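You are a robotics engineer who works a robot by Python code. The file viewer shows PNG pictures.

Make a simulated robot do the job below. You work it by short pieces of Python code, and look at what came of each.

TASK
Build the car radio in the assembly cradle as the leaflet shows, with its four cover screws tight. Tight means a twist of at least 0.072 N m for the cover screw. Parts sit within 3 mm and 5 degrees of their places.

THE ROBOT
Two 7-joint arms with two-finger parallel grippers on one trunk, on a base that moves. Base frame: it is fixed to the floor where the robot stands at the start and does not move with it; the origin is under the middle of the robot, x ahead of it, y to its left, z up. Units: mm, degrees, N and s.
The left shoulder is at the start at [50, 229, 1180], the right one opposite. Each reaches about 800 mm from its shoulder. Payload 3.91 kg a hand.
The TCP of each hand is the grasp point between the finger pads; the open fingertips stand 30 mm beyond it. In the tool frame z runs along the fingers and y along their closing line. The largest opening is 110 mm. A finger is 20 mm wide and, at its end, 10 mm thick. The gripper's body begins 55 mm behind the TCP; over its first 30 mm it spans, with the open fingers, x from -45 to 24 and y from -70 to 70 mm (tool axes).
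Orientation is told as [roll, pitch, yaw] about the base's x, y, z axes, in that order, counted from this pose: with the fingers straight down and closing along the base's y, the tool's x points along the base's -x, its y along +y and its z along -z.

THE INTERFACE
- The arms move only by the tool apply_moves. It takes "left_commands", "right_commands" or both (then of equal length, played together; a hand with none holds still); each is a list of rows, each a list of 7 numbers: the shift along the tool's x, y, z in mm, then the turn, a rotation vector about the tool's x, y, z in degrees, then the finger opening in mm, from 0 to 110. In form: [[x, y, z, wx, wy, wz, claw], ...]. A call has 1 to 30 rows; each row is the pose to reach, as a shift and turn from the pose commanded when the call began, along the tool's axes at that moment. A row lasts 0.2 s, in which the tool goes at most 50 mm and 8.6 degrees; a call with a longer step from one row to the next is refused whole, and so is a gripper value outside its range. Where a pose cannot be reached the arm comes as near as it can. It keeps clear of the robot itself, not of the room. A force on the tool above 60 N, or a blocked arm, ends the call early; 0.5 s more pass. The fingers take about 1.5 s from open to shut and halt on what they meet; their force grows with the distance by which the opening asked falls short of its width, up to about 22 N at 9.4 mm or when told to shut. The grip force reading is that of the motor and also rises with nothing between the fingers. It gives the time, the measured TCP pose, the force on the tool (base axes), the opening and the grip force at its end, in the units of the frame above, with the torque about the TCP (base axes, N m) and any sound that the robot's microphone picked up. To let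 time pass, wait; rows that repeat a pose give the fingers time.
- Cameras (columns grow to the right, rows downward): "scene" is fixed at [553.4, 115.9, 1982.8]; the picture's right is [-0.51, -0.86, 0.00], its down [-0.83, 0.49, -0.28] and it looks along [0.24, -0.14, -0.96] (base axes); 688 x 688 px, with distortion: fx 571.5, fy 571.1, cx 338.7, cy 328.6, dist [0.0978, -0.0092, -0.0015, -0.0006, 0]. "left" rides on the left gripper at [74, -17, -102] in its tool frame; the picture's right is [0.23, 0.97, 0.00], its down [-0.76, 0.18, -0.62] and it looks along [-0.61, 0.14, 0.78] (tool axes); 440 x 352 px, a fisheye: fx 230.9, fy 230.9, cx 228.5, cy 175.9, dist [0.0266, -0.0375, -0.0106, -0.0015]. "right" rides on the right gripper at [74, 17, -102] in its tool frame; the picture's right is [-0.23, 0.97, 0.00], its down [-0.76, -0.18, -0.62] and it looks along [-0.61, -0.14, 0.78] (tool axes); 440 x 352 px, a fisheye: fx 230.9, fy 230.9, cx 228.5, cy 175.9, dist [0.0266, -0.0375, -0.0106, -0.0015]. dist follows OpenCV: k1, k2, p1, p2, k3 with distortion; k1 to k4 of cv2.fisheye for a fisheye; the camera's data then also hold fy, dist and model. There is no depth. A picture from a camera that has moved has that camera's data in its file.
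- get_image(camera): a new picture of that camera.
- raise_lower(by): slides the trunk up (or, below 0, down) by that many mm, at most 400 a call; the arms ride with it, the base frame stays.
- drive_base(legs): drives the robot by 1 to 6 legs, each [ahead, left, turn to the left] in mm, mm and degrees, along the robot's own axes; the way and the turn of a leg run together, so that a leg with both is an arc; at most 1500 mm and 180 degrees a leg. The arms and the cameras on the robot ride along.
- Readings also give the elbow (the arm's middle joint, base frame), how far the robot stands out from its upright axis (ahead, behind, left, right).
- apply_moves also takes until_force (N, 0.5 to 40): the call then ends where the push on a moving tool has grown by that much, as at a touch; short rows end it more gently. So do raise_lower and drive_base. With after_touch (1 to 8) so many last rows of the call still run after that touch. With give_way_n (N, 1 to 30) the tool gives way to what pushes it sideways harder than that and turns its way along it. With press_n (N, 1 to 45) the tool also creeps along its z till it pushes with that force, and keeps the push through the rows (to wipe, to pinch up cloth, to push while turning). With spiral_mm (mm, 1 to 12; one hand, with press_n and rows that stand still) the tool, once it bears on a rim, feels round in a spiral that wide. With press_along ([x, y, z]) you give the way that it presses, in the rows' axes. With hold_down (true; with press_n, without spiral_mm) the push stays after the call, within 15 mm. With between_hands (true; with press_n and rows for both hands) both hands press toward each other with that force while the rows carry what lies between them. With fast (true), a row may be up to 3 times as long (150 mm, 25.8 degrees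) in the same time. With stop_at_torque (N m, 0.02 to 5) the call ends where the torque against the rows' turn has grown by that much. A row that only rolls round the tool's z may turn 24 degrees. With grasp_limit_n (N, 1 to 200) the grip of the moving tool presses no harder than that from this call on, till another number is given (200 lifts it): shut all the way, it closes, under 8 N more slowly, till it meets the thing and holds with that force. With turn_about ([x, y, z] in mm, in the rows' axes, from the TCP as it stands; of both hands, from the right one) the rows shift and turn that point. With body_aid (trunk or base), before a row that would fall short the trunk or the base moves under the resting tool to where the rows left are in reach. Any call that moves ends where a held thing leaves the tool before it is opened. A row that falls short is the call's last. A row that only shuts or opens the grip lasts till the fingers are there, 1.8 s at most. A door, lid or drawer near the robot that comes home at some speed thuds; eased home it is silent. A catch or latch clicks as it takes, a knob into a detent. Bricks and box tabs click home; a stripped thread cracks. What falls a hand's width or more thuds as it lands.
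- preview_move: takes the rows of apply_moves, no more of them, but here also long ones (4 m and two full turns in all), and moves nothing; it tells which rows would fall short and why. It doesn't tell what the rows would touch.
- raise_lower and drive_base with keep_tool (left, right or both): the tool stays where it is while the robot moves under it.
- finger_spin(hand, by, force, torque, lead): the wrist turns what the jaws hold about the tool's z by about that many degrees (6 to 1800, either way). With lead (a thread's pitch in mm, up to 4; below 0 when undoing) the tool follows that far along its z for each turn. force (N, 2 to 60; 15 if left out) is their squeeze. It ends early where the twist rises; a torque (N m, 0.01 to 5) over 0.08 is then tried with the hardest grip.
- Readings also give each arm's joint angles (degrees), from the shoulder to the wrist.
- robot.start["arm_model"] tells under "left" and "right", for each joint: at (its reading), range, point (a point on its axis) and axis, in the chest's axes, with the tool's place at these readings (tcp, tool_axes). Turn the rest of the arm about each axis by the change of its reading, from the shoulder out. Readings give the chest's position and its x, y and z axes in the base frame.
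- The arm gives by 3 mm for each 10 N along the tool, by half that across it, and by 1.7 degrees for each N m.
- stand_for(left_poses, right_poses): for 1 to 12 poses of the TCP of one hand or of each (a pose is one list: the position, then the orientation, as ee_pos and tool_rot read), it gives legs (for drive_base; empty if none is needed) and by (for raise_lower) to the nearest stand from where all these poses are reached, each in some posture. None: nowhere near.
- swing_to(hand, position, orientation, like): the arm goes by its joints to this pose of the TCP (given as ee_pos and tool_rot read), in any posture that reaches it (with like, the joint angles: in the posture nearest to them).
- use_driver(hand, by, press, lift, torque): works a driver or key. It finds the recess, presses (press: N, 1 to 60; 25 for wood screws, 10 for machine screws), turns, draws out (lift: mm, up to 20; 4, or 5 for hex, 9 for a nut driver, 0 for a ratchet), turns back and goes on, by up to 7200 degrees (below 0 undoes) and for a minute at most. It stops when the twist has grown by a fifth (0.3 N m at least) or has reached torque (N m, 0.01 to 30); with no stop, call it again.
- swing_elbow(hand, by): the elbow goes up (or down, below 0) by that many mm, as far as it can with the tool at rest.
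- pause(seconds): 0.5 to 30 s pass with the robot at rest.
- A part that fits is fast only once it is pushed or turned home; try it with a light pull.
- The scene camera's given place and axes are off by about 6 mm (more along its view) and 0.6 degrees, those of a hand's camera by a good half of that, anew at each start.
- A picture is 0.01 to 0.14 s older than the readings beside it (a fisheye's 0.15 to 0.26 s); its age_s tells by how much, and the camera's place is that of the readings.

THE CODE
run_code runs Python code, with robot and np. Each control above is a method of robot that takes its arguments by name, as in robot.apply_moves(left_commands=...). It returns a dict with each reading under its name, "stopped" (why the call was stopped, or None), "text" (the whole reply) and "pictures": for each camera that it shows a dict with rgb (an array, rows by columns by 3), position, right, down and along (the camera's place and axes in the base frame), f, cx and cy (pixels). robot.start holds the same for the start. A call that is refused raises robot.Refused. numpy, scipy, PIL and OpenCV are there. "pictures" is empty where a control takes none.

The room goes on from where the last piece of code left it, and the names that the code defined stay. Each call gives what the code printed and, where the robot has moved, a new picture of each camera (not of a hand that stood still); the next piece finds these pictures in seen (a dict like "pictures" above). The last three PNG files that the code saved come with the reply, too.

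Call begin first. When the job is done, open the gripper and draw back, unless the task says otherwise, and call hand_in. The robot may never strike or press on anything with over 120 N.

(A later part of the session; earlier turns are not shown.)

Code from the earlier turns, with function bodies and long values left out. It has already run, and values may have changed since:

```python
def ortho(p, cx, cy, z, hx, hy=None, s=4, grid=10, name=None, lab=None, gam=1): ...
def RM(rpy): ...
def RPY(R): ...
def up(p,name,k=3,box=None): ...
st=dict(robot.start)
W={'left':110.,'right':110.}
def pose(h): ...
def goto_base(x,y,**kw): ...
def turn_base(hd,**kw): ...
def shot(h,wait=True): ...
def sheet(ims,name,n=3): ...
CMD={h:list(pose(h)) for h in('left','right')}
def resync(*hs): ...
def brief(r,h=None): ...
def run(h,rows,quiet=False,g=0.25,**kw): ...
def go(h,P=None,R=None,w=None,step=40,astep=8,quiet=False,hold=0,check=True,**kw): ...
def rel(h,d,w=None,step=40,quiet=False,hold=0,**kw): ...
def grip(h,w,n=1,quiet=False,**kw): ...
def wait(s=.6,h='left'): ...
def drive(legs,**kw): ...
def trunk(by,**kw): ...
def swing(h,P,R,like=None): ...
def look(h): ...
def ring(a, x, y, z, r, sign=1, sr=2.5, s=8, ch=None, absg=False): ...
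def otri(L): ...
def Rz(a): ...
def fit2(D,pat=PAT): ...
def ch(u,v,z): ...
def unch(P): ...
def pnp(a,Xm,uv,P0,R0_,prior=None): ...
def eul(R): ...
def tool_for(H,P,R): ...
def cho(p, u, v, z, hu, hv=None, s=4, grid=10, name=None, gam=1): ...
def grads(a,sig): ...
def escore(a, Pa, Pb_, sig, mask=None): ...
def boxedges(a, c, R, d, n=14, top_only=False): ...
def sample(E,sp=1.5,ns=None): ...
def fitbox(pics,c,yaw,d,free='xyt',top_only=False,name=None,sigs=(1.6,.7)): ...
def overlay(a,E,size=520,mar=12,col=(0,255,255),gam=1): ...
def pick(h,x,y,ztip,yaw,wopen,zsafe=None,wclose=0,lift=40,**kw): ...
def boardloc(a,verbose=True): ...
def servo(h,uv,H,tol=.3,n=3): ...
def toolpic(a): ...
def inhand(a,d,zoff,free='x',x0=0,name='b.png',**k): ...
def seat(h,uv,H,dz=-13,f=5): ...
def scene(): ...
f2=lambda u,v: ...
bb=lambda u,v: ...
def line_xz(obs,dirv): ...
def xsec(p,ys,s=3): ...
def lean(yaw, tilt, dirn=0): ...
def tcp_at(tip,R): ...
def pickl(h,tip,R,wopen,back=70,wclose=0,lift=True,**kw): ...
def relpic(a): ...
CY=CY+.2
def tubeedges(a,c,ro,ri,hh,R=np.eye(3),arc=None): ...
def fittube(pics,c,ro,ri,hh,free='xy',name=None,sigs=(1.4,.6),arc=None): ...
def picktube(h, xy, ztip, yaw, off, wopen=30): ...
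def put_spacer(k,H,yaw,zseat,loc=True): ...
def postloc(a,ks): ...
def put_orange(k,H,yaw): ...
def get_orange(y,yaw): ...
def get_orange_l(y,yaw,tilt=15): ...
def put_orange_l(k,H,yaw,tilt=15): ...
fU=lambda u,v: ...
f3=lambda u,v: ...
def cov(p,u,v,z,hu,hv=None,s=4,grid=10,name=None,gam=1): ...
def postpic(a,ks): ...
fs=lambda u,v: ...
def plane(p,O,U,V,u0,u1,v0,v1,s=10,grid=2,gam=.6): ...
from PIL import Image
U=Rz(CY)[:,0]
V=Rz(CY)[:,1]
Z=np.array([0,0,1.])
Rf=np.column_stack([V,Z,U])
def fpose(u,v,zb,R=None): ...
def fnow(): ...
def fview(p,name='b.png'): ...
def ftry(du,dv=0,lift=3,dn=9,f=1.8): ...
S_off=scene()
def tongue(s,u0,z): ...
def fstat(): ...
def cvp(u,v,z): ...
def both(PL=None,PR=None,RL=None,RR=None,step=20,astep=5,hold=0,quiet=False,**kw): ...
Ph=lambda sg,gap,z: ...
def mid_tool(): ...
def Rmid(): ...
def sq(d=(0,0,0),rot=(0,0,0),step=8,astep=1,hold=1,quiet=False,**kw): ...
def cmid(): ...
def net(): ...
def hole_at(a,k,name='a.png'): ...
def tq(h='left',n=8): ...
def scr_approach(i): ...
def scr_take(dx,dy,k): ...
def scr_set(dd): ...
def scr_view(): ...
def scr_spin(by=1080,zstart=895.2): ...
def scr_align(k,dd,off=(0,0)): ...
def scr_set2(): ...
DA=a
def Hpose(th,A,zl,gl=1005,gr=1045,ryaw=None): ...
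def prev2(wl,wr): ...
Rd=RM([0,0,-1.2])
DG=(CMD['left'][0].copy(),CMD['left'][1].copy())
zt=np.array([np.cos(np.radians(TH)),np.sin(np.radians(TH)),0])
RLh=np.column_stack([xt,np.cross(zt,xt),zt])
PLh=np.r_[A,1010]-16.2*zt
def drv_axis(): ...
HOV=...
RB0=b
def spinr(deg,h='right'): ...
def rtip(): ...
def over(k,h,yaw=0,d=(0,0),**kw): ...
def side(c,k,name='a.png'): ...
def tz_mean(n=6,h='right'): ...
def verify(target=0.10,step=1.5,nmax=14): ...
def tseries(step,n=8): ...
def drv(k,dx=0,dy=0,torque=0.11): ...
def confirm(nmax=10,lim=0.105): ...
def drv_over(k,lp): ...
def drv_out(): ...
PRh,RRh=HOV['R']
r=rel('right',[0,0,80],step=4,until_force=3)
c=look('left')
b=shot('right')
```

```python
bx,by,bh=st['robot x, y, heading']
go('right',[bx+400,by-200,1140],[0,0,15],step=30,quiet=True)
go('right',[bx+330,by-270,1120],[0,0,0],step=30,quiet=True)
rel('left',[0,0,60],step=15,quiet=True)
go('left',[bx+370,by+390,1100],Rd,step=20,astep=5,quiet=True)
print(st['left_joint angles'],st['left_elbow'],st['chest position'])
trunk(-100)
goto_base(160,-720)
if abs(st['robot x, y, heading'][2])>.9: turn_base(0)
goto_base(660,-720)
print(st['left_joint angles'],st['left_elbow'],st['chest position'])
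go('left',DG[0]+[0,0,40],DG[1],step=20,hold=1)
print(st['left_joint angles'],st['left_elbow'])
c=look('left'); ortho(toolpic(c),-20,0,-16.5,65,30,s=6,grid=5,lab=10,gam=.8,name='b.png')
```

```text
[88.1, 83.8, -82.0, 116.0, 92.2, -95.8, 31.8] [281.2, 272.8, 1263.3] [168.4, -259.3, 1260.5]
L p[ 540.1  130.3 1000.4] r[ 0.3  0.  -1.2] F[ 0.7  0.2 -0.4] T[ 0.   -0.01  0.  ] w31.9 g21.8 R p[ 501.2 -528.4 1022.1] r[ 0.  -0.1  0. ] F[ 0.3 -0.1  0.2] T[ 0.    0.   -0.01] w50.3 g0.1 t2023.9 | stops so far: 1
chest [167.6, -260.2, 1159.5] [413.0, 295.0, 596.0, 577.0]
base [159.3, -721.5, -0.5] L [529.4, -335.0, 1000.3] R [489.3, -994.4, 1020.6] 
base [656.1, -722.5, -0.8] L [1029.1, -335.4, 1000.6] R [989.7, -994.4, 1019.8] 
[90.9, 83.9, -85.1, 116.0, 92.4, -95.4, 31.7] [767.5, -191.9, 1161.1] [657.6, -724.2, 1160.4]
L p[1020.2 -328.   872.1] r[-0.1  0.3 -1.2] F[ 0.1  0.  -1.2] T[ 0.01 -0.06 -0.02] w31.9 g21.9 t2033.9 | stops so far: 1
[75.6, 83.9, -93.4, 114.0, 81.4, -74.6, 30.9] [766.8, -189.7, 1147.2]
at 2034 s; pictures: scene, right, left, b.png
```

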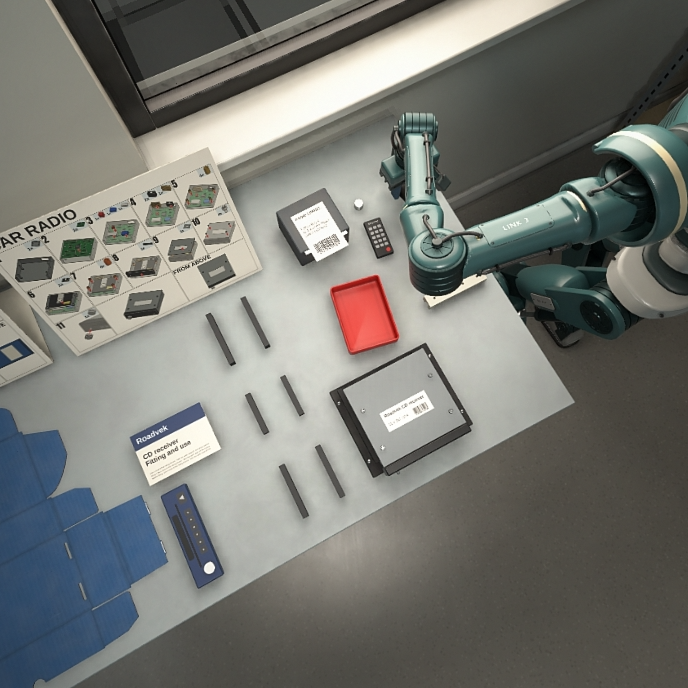

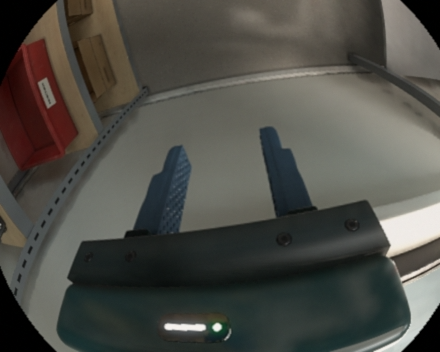

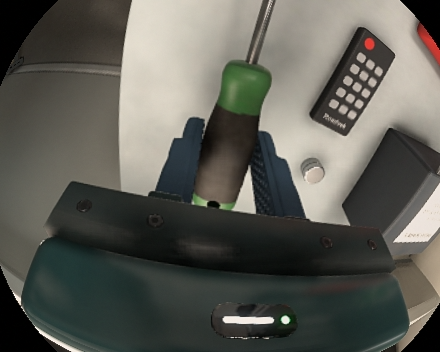

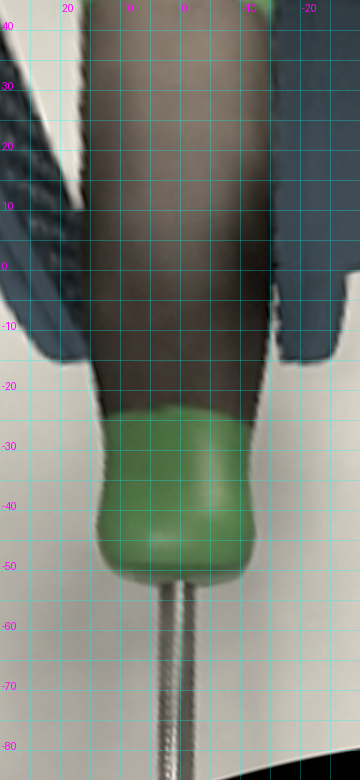

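```python
rel('left',[0,0,-28],step=6,quiet=True)
r=rel('left',[0,0,-15],step=.7,until_force=2.5)
run('left',[[0,0,0,0,0,0,w] for w in (31,35,35,35,38.5,38.5,38.5,42,42,42)],g=0,quiet=True); W['left']=42
wait(1)
c=look('left'); i0=ortho(c,1000,-326,815,65,35,s=5,grid=10,gam=.8)
grip('left',56,3,quiet=True)
rel('left',[0,0,65],step=10,hold=2)
wait(2)
c=look('left'); i1=ortho(c,1000,-326,815,65,35,s=5,grid=10,gam=.8)
sheet([ortho(DA,1000,-326,815,65,35,s=5,grid=10,gam=.8),i0,i1],'b.png',3)
```

```text
L p[1021.4 -326.9  834. ] r[-0.1  0.3 -1.2] F[-0.5 -0.9  0.5] T[ 0.   -0.06 -0.02] w31.9 g21.9 t2040.5 | stops so far: 1 / stopped in row 21 (left hand): the force on the tool changed by as much as was asked
L p[1021.1 -327.2  834.2] r[-0.1  0.2 -1.2] F[ 0.6 -0.6  0. ] T[0.   0.01 0.01] w42.1 g0.1 t2044.0 | stops so far: 1
L p[1019.9 -327.3  897.6] r[-0.1  0.2 -1.2] F[0.1 0.1 0.3] T[-0.03 -0.01 -0.02] w56.0 g0.0 t2047.8 | stops so far: 1
L p[1020.7 -326.9  898. ] r[-0.1  0.2 -1.2] F[-0.7  0.1  0.6] T[ 0.01 -0.01  0.  ] w56.0 g0.1 t2049.8 | stops so far: 1
at 2050 s; pictures: scene, left, b.png
```

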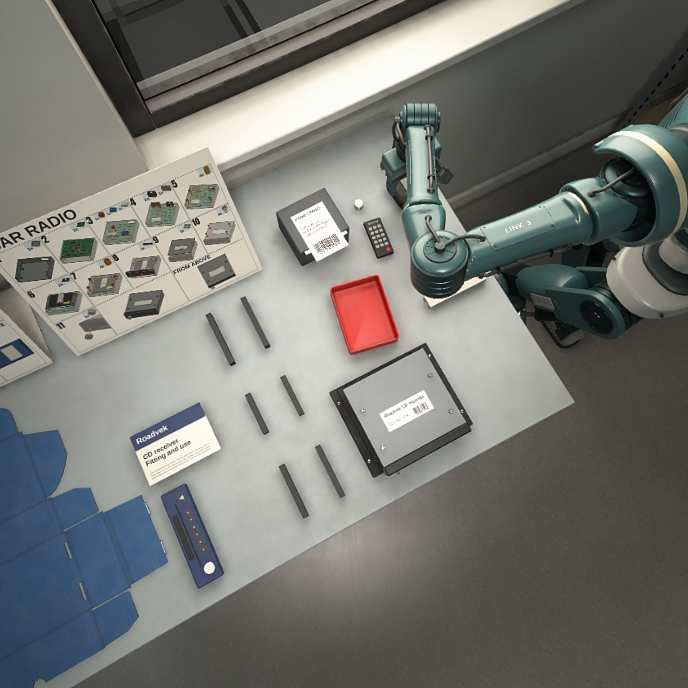

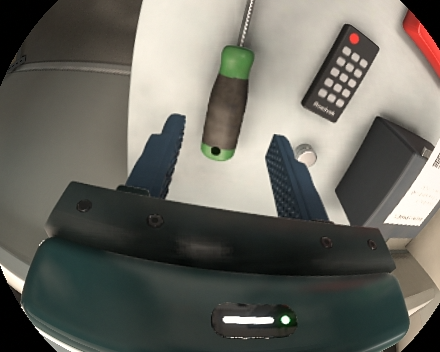

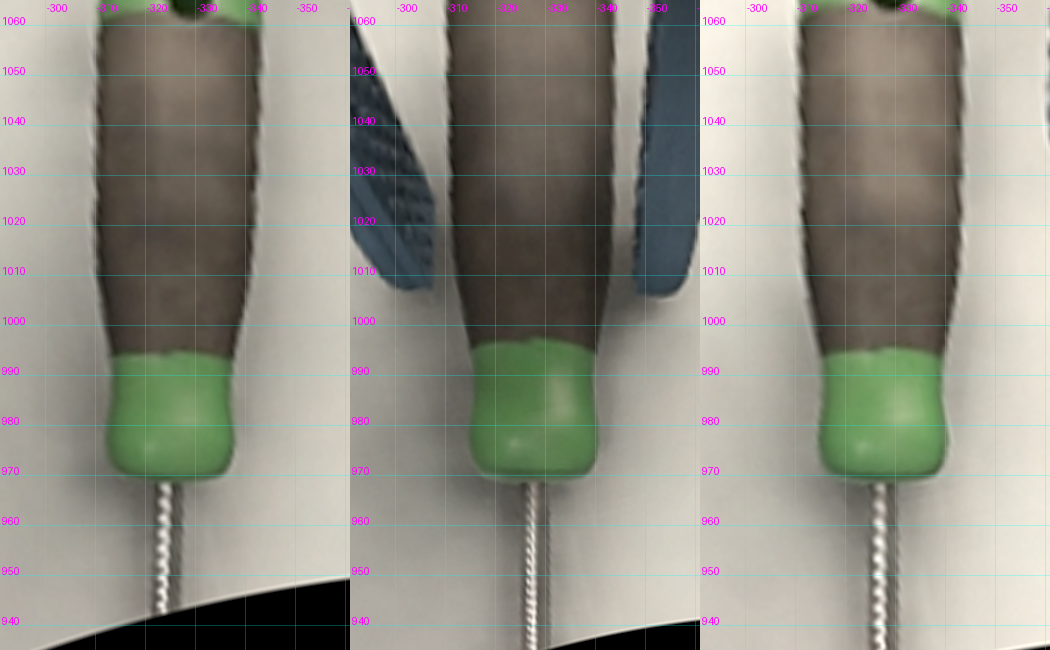

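```python
R0k=RM([0,0,0])
go('left',[1058,-236.8,905],R0k,w=38,step=20,quiet=True)
go('left',[1058,-236.8,858],R0k,step=10,hold=2)
a=look('left'); y=fittube([a],[1058,-236.8,815],10.3,0,15,name=None) if False else None
im=ortho(a,1058,-236.8,815,20,20,s=14,grid=2,lab=4,gam=1.2)
c,sc=ring(a,1058,-236.8,815,9.5,absg=True,sr=3); print(c,sc,a['tcp'])
sheet([im,up(a,'a.png',7,(185,85,265,165))],'a.png',2)
```

```text
L p[1058.9 -238.6  857.4] r[ 0.2  0.  -0.1] F[-0.4 -0.4 -0.3] T[0.02 0.   0.03] w38.1 g0.0 t2053.2 | stops so far: 1
[1057.75 -238.11  815.  ] 3.472256594463701 [1058.52 -237.79  857.47]
at 2054 s; pictures: scene, left, a.png
```

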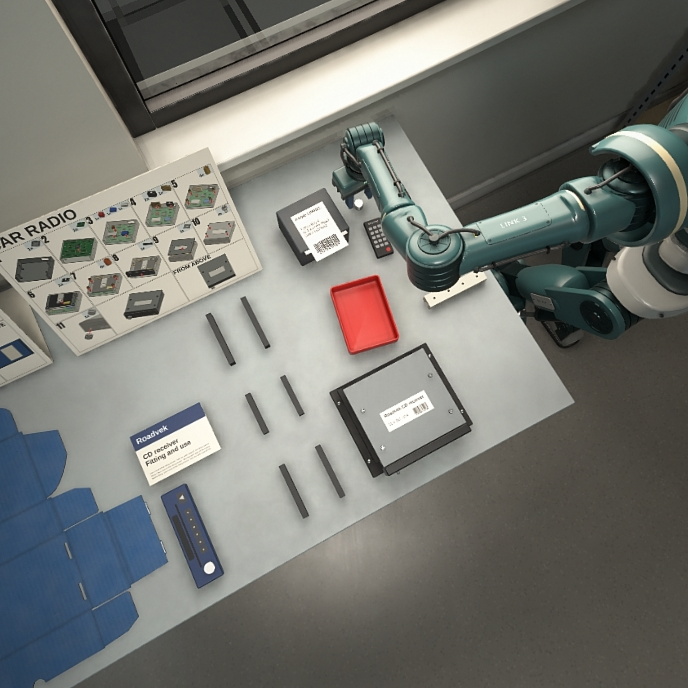

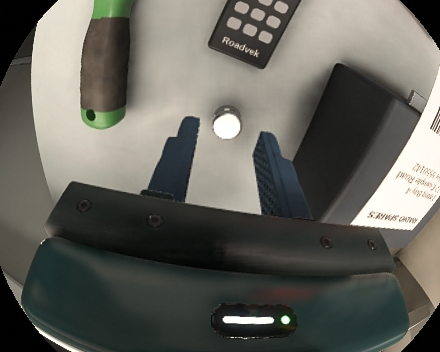

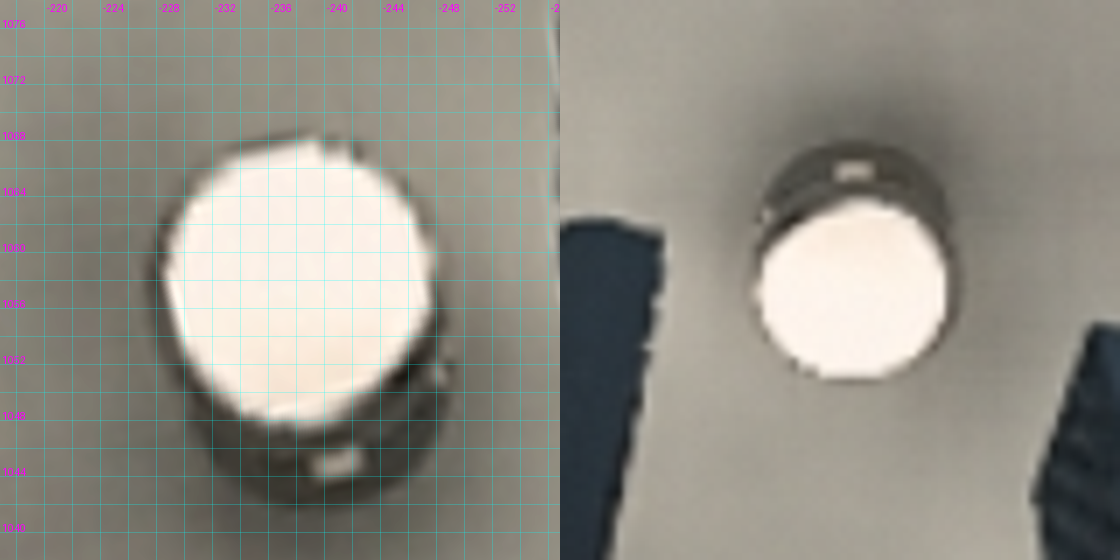

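```python
rel('left',[-0.5,-0.4,-10],step=4,quiet=True)
r=rel('left',[0,0,833.5-CMD['left'][0][2]],step=2,until_force=2.5); assert not r['stopped']
run('left',[[0,0,0,0,0,0,w] for w in (33,29,25.5)],g=0,quiet=True)
grip('left',0,2); KG=pose('left')[0]
a0=look('left'); kz=a0['tcp'][2]
rel('left',[0,0,20],step=4,quiet=True); rel('left',[0,0,140],step=25)
a=look('left'); KA=a
c,sc=ring(toolpic(a),0,0,815-kz,9.5,absg=True,sr=3); print(kz,c,sc)
sheet([ortho(toolpic(x),0,0,815-kz,20,20,s=14,grid=2,lab=4) for x in (a0,a)],'a.png',2)
```

```text
L p[1057.  -238.3  833.3] r[ 0.2  0.  -0.1] F[0.2 0.1 0. ] T[0.   0.   0.03] w38.1 g0.2 t2056.5 | stops so far: 1
L p[1056.9 -238.3  833.1] r[ 0.  -0.2  0. ] F[-0.6  0.1  1.1] T[0.03 0.01 0.01] w20.2 g22.4 t2058.3 | stops so far: 1
L p[1057.4 -237.8  992.3] r[ 0.  -0.2  0. ] F[0.5 1.4 0.4] T[-0.01 -0.01 -0.04] w19.7 g22.3 t2062.1 | stops so far: 1
833.1416372076118 [ -0.38  -0.06 -18.14] 3.6696866635127114
at 2063 s; pictures: scene, left, a.png
```

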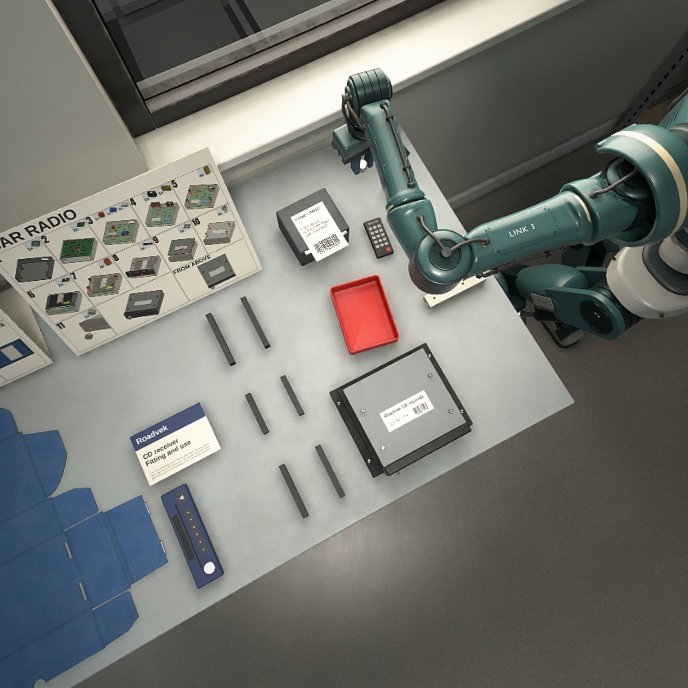

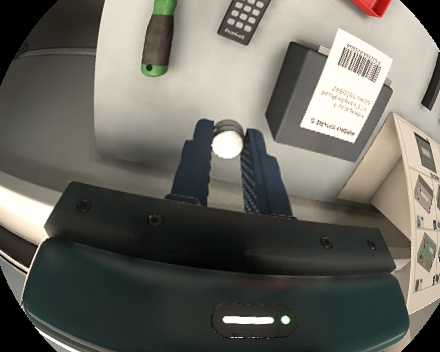

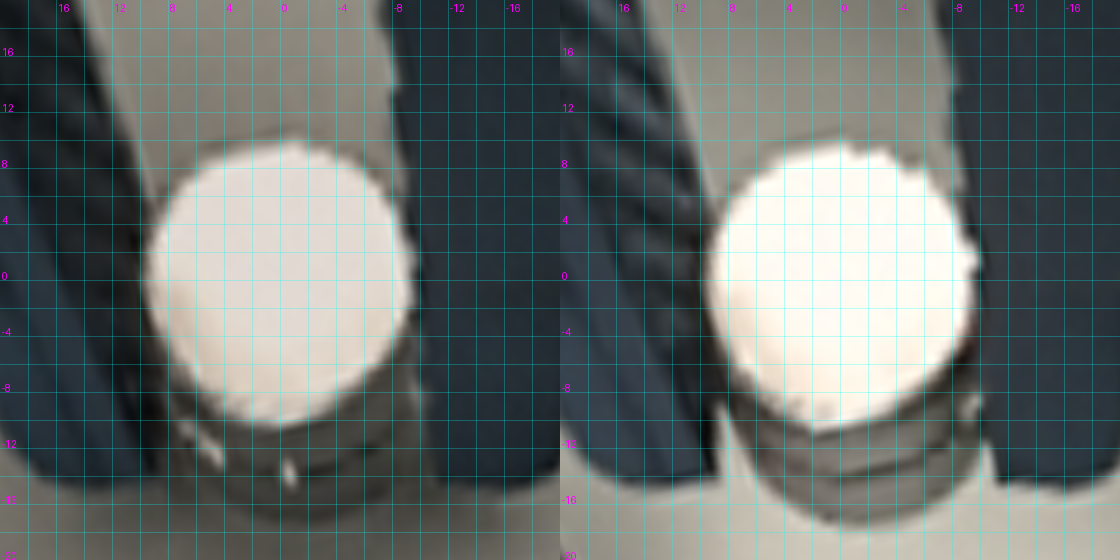

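```python
bx,by,bh=st['robot x, y, heading']
go('left',[bx+380,by+400,1000],R0k,step=25,quiet=True)
goto_base(150,-720)
goto_base(-35,-320)
trunk(1100-st['chest position'][2])
go('left',None,RM([0,0,-92.6]),astep=7,quiet=True)
KN=np.array([0.4,0,33.1])
SF=np.array([-98.5,67.5,833.5])   # shaft tip, chassis frame
def kpose(gap,R,d=(0,0)): return ch(SF[0]-gap,SF[1]+d[0],SF[2]+d[1])-R@KN
go('left',kpose(40,Rf)+[0,0,110],Rf,step=20,astep=5,quiet=True)
go('left',kpose(22,Rf),Rf,step=10,hold=2)
print(st['left_joint angles'],st['left_elbow'],st["left joints allow a turn about the tool's z of"])
k1=look('left'); up(k1,'b.png',2)
Ru=np.column_stack([Z,-V,U])
go('left',kpose(22,Ru),Ru,astep=6,hold=2)
print(st['left_joint angles'],st['left_elbow'])
k2=look('left'); up(k2,'c.png',2)
sheet([plane(k,ch(u,0,0),-V,Z,-80,-55,821,846,s=16,grid=2,gam=.6) for u in (-98.5,-89.5) for k in (k1,k2)],'a.png',4)
```

```text
base [156.3, -725.3, -0.8] L [531.3, -321.0, 999.8] R [485.9, -992.0, 1021.3] 
base [-38.6, -321.4, -0.9] L [341.2, 79.7, 999.4] R [293.7, -591.7, 1020.1] 
L p[341.1  79.9 940.6] r[ 0.  -0.3 -0.3] F[-0.2  0.2  0.6] T[-0.02  0.06  0.03] w19.7 g21.9 R p[ 294.  -590.9  961.2] r[ 0.  -0.1 -0.1] F[ 0.2 -0.4 -0.5] T[ 0.03 -0.01 -0.03] w50.3 g0.1 t2072.4 | stops so far: 1
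chest [-37.9, -320.3, 1101.4] [418.0, 295.0, 596.0, 577.0]
L p[454.3  -2.8 833.1] r[ 89.8   0.  -92.6] F[-0.7  1.1  0.4] T[ 0.02 -0.03  0.01] w19.7 g22.6 t2082.5 | stops so far: 1
[55.1, 69.6, -104.3, 111.2, -58.1, -61.2, 43.1] [120.5, 189.1, 1021.3] [220.0, -130.0]
L p[454.8  -1.3 833. ] r[-11.4  89.9 166. ] F[0.6 0.1 0.2] T[ 0.   -0.02 -0.03] w19.7 g22.3 t2086.7 | stops so far: 1
[61.4, 68.6, -112.4, 110.7, -57.7, -63.6, -44.8] [129.9, 188.2, 1031.7]
at 2087 s; pictures: scene, right, left, b.png, c.png, a.png
```

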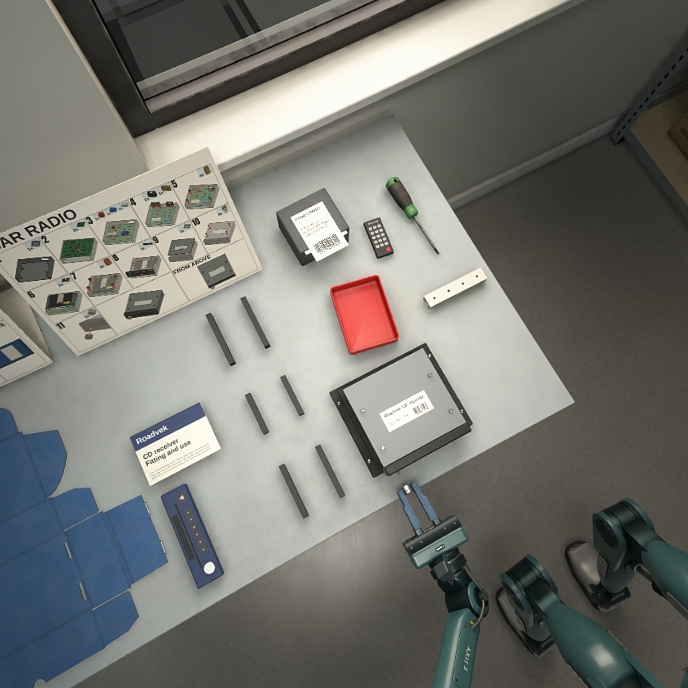

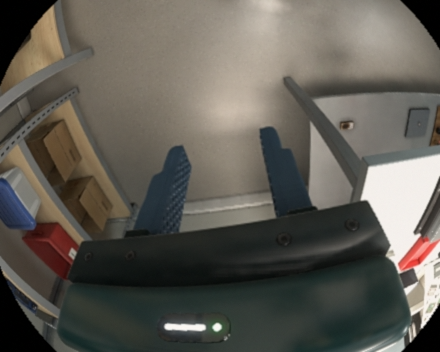

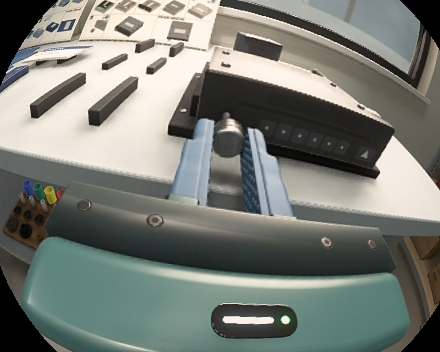

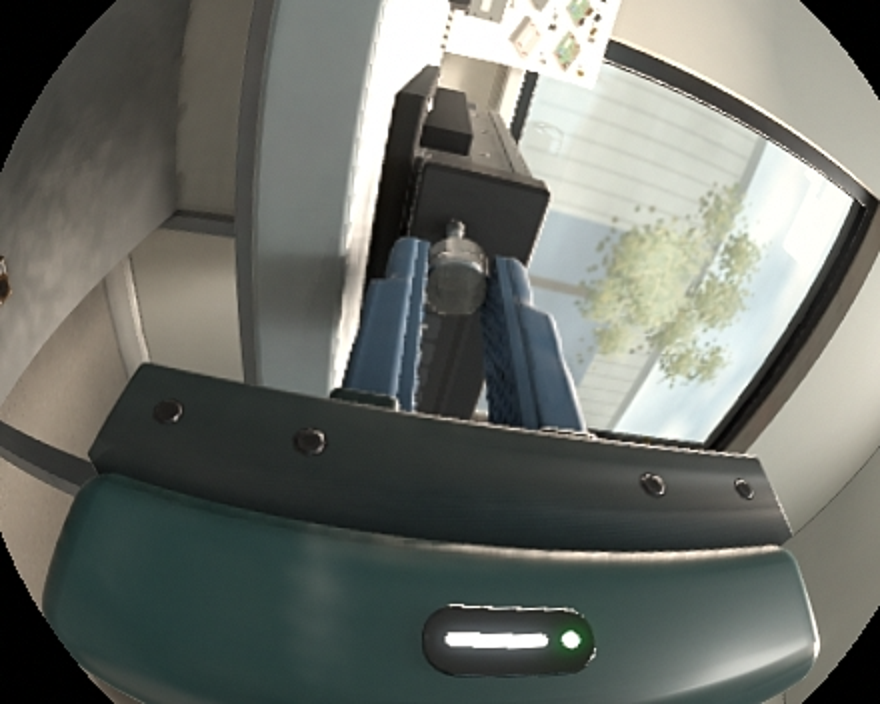

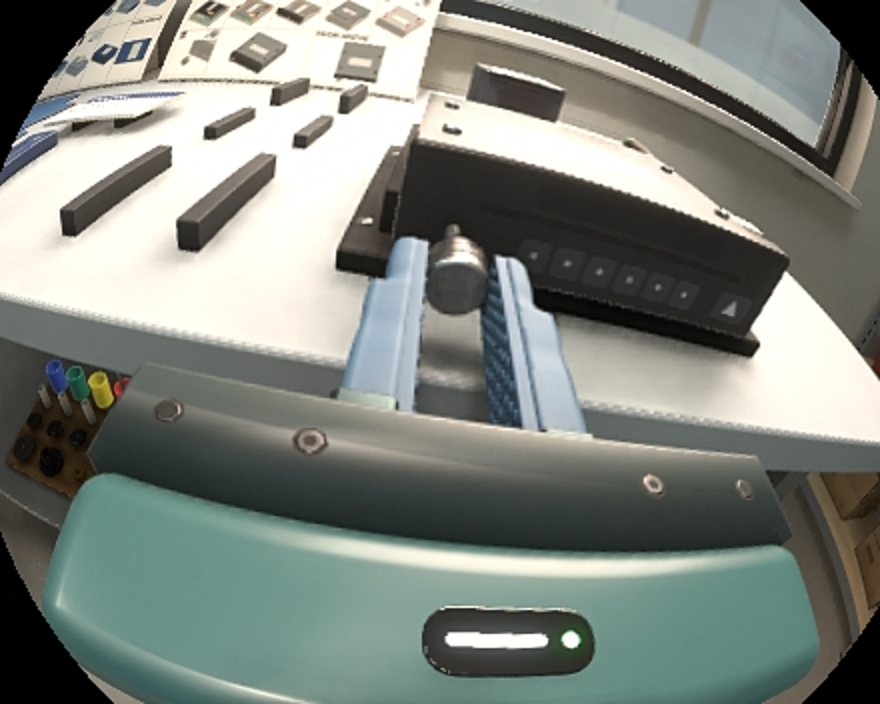

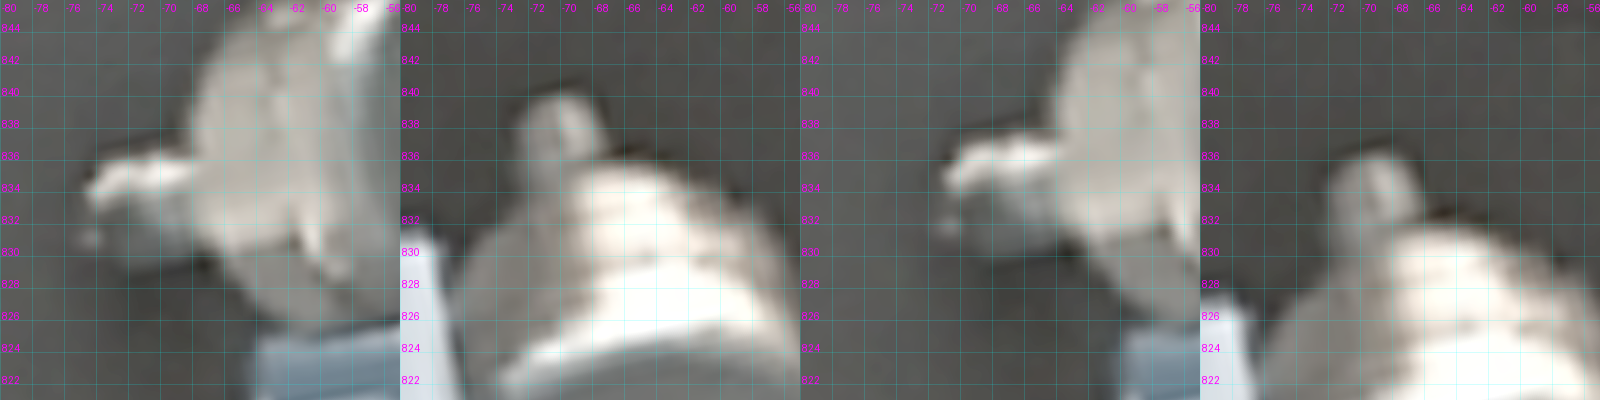

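```python
print(unch(k1['tcp']),unch(k2['tcp']))
S_k0=scene()
rel('left',0.9*V+[0,0,0.3]+4*U,step=3,hold=2,quiet=True)
k3=look('left'); print(unch(k3['tcp']))
plane(k3,ch(-89.5,0,0),-V,Z,-80,-55,821,846,s=16,grid=2,gam=.6).save('a.png')
rel('left',13*U,step=4,hold=1,quiet=True)
r=rel('left',15*U,step=.5,until_force=3)
print('knob bottom',unch(pose('left')[0]+pose('left')[1]@KN))
k4=look('left'); up(k4,'b.png',7,(185,85,275,175))
```

```text
[-154.04   66.6   833.64] [-153.93   68.59  833.54]
[-150.23   69.31  832.83]
L p[484.8  -2.5 832.9] r[  33.7   89.8 -148.9] F[-2.4  0.4 -0.7] T[0.02 0.06 0.05] w19.7 g22.2 t2096.1 | heard: snap / stops so far: 1
knob bottom [-90.98  68.15 833.2 ]
at 2097 s; pictures: scene, left, a.png, b.png
```

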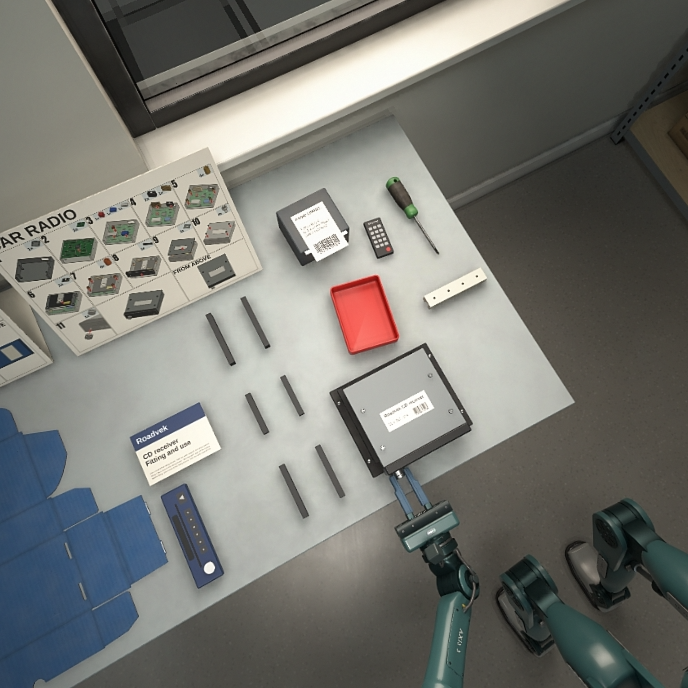

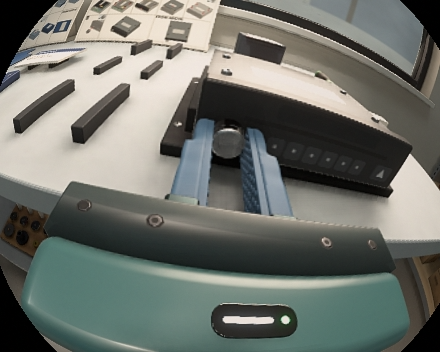

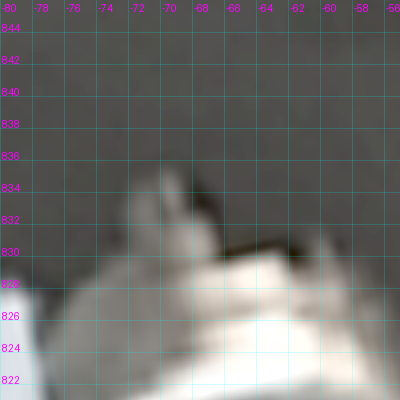

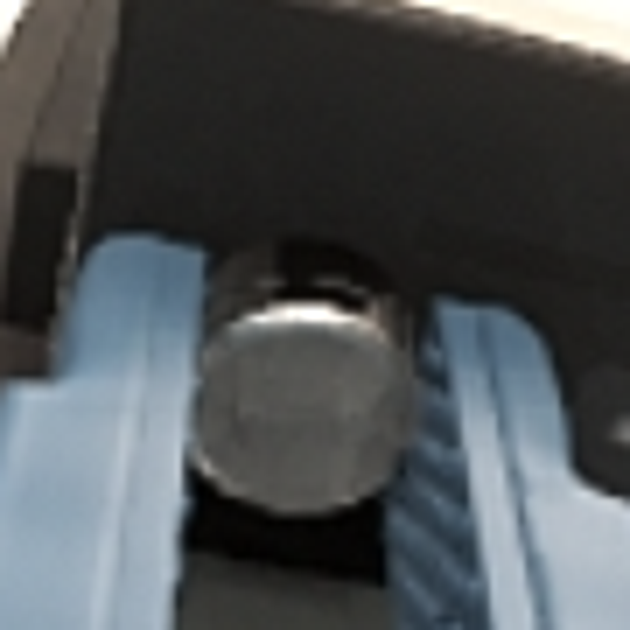

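```python
r=rel('left',4*U,step=.3,until_force=5)
print('knob bottom',unch(pose('left')[0]+pose('left')[1]@KN))
rel('left',[0,0,0],hold=3); print(st['left_mean force'])
r=rel('left',-4*U,step=.25,until_force=max(2.5,2-st['left_mean force'][0]))
print('knob bottom',unch(pose('left')[0]+pose('left')[1]@KN))
rel('left',[0,0,0],hold=3); print(st['left_mean force'])
```

```text
L p[485.2  -2.5 832.5] r[  31.8   89.8 -151. ] F[-0.9  1.   0.2] T[ 0.    0.02 -0.03] w19.7 g22.2 t2099.3 | stops so far: 1 / stopped in row 11 (left hand): the force on the tool changed by as much as was asked
knob bottom [-90.58  68.05 832.8 ]
L p[485.2  -2.4 832.4] r[  34.4   89.9 -148.4] F[-0.7  0.4 -1. ] T[ 0.04  0.02 -0.02] w19.7 g21.7 t2100.1 | stops so far: 1
[-0.64, -0.09, -0.51]
L p[484.4  -2.1 832. ] r[  33.6   89.8 -149.1] F[ 0.7 -0.6  0. ] T[-0.03  0.02 -0.01] w19.7 g22.1 t2103.2 | stops so far: 1 / stopped in row 13 (left hand): the force on the tool changed by as much as was asked
knob bottom [-91.4   68.47 832.3 ]
L p[484.5  -2.6 833.2] r[  16.    89.8 -166.7] F[-0.9  0.  -1.4] T[ 0.04  0.05 -0.01] w19.7 g22.3 t2104.0 | stops so far: 1
[0.04, 0.09, -0.65]
at 2104 s; pictures: scene, left
```

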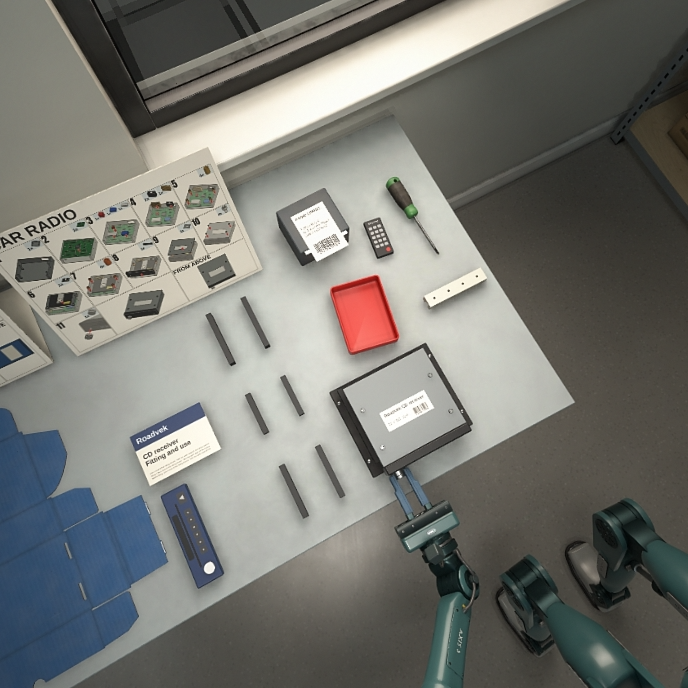

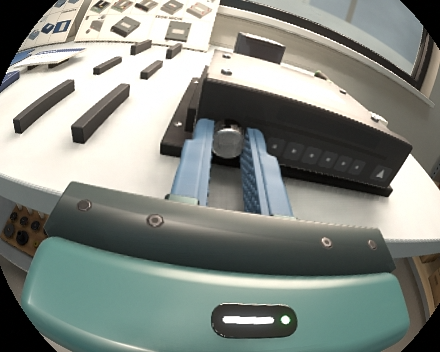

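```python
run('left',[[0,0,0,0,0,0,w] for w in (24,30,40,50,50)],g=0,quiet=True); W['left']=50
r=rel('left',-35*U,step=3,until_force=3); assert not r['stopped']
go('left',ch(-175,20,850),Ru,w=100,step=15,hold=1,quiet=True)
f1=look('left'); up(f1,'a.png',2.5)
go('left',ch(-175,20,960),Ru,step=20,quiet=True)
Rq=lean(CY,45,CY)
go('left',ch(-60,60,960),lean(CY-90,45,CY),step=20,astep=7,quiet=True)
go('left',ch(-60,60,960),Rq,step=20,astep=7,quiet=True)
ims=[]
for v in (76,-76):
    go('left',ch(-10,v+17,925),Rq,step=20,quiet=True)
    go('left',ch(-10,v+17,905),Rq,step=8,hold=1,quiet=True)
    f=look('left')
    for u in (-40,40): ims.append(plane(f,ch(u,v,0),-V,Z,-10,10,853,873,s=18,grid=2,gam=.8))
    rel('left',[0,0,20],step=10,quiet=True)
sheet(ims,'b.png',4)
```

```text
L p[449.8   0.4 833. ] r[  13.6   89.8 -169. ] F[0. 0. 0.] T[-0.01  0.04 -0.02] w49.7 g0.1 t2108.9 | stops so far: 1
at 2127 s; pictures: scene, left, a.png, b.png
```

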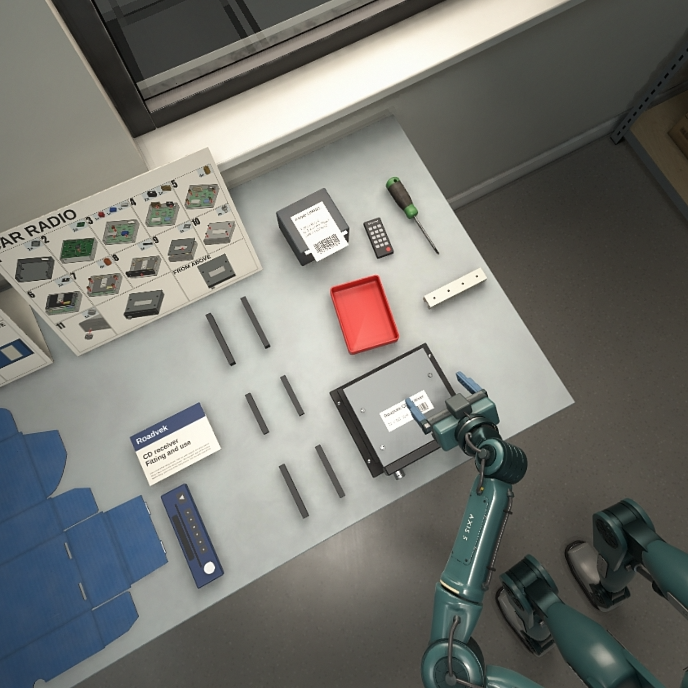

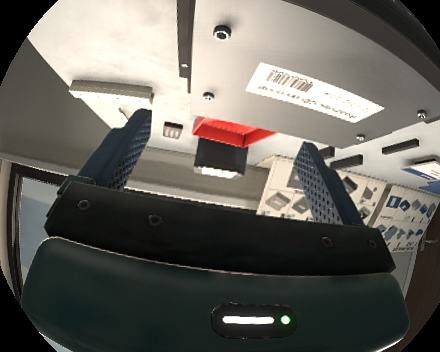

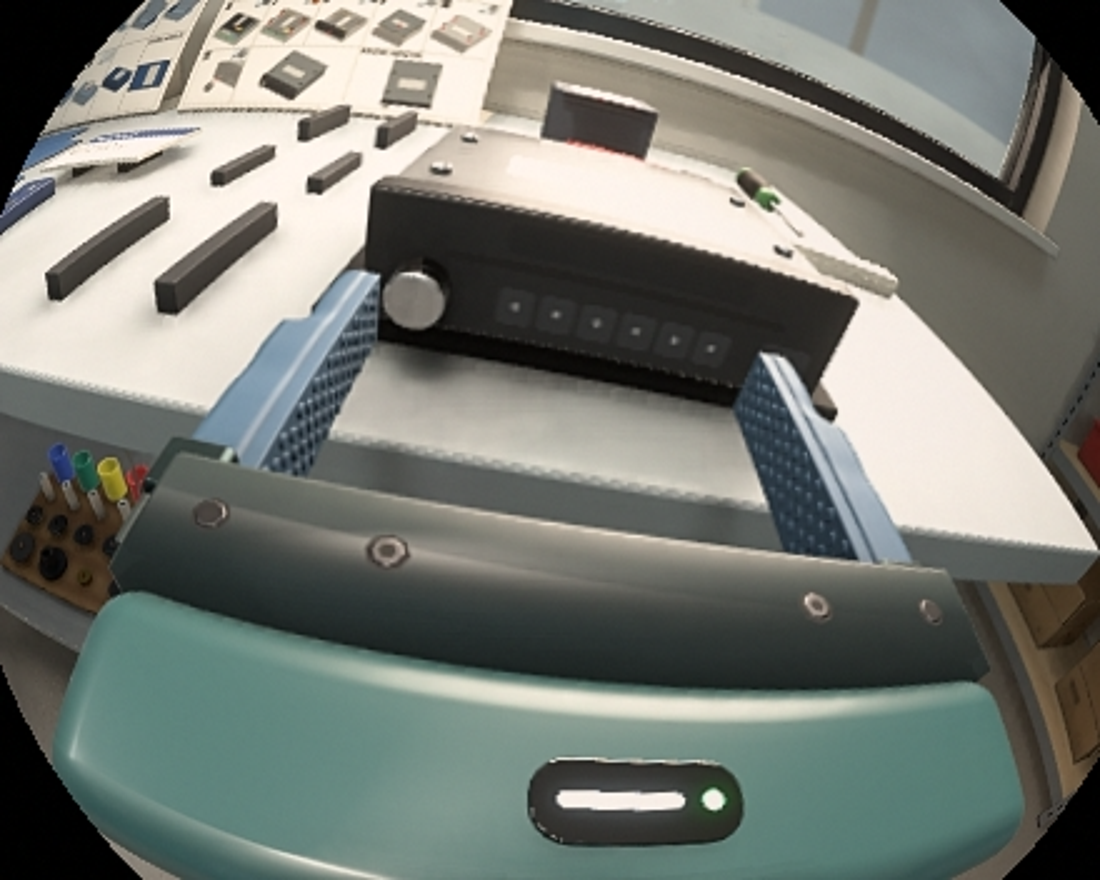

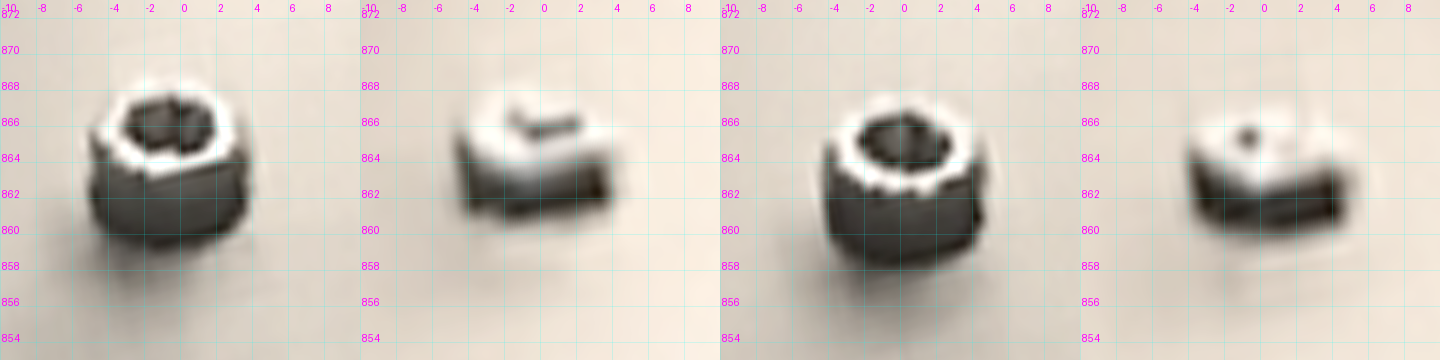

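```python
bx,by,bh=st['robot x, y, heading']
rel('left',[0,0,70],step=20,quiet=True)
go('left',[bx+340,by+300,1000],[0,0,0],w=90,step=30,astep=6)
grip('right',90,3,quiet=True)
wait(2); brief(None)
s=scene()
A0=Image.fromarray(np.array(robot.start['pictures']['scene']['rgb'])); A1=Image.fromarray(s['rgb'])
box=(0,110,600,688)
sheet([x.crop(box).resize((840,809),Image.BICUBIC) for x in (A0,A1)],'a.png',2)
sheet([cho(x,5,0,812,125,135,s=3,grid=0) for x in (S_off,s)],'b.png',2)
```

```text
L p[ 300.3  -19.7 1000.1] r[-0.2 -0.2 -0.4] F[ 0.9  0.  -0.2] T[0.01 0.   0.01] w89.6 g0.0 t2130.3 | stops so far: 1
L p[301.9 -19.8 999.6] r[-0.2 -0.1 -0.4] F[0.  0.3 0.2] T[-0.01  0.    0.02] w89.6 g0.1 t2133.7 | stops so far: 1
L p[301.9 -19.8 999.6] r[-0.2 -0.1 -0.4] F[0.  0.3 0.2] T[-0.01  0.    0.02] w89.6 g0.1 R p[ 292.7 -590.6  961.5] r[ 0.  -0.1 -0.1] F[0.3 0.2 0.4] T[ 0.03 -0.01  0.01] w90.0 g0.1 t2133.7
at 2134 s; pictures: scene, right, left, a.png, b.png
```

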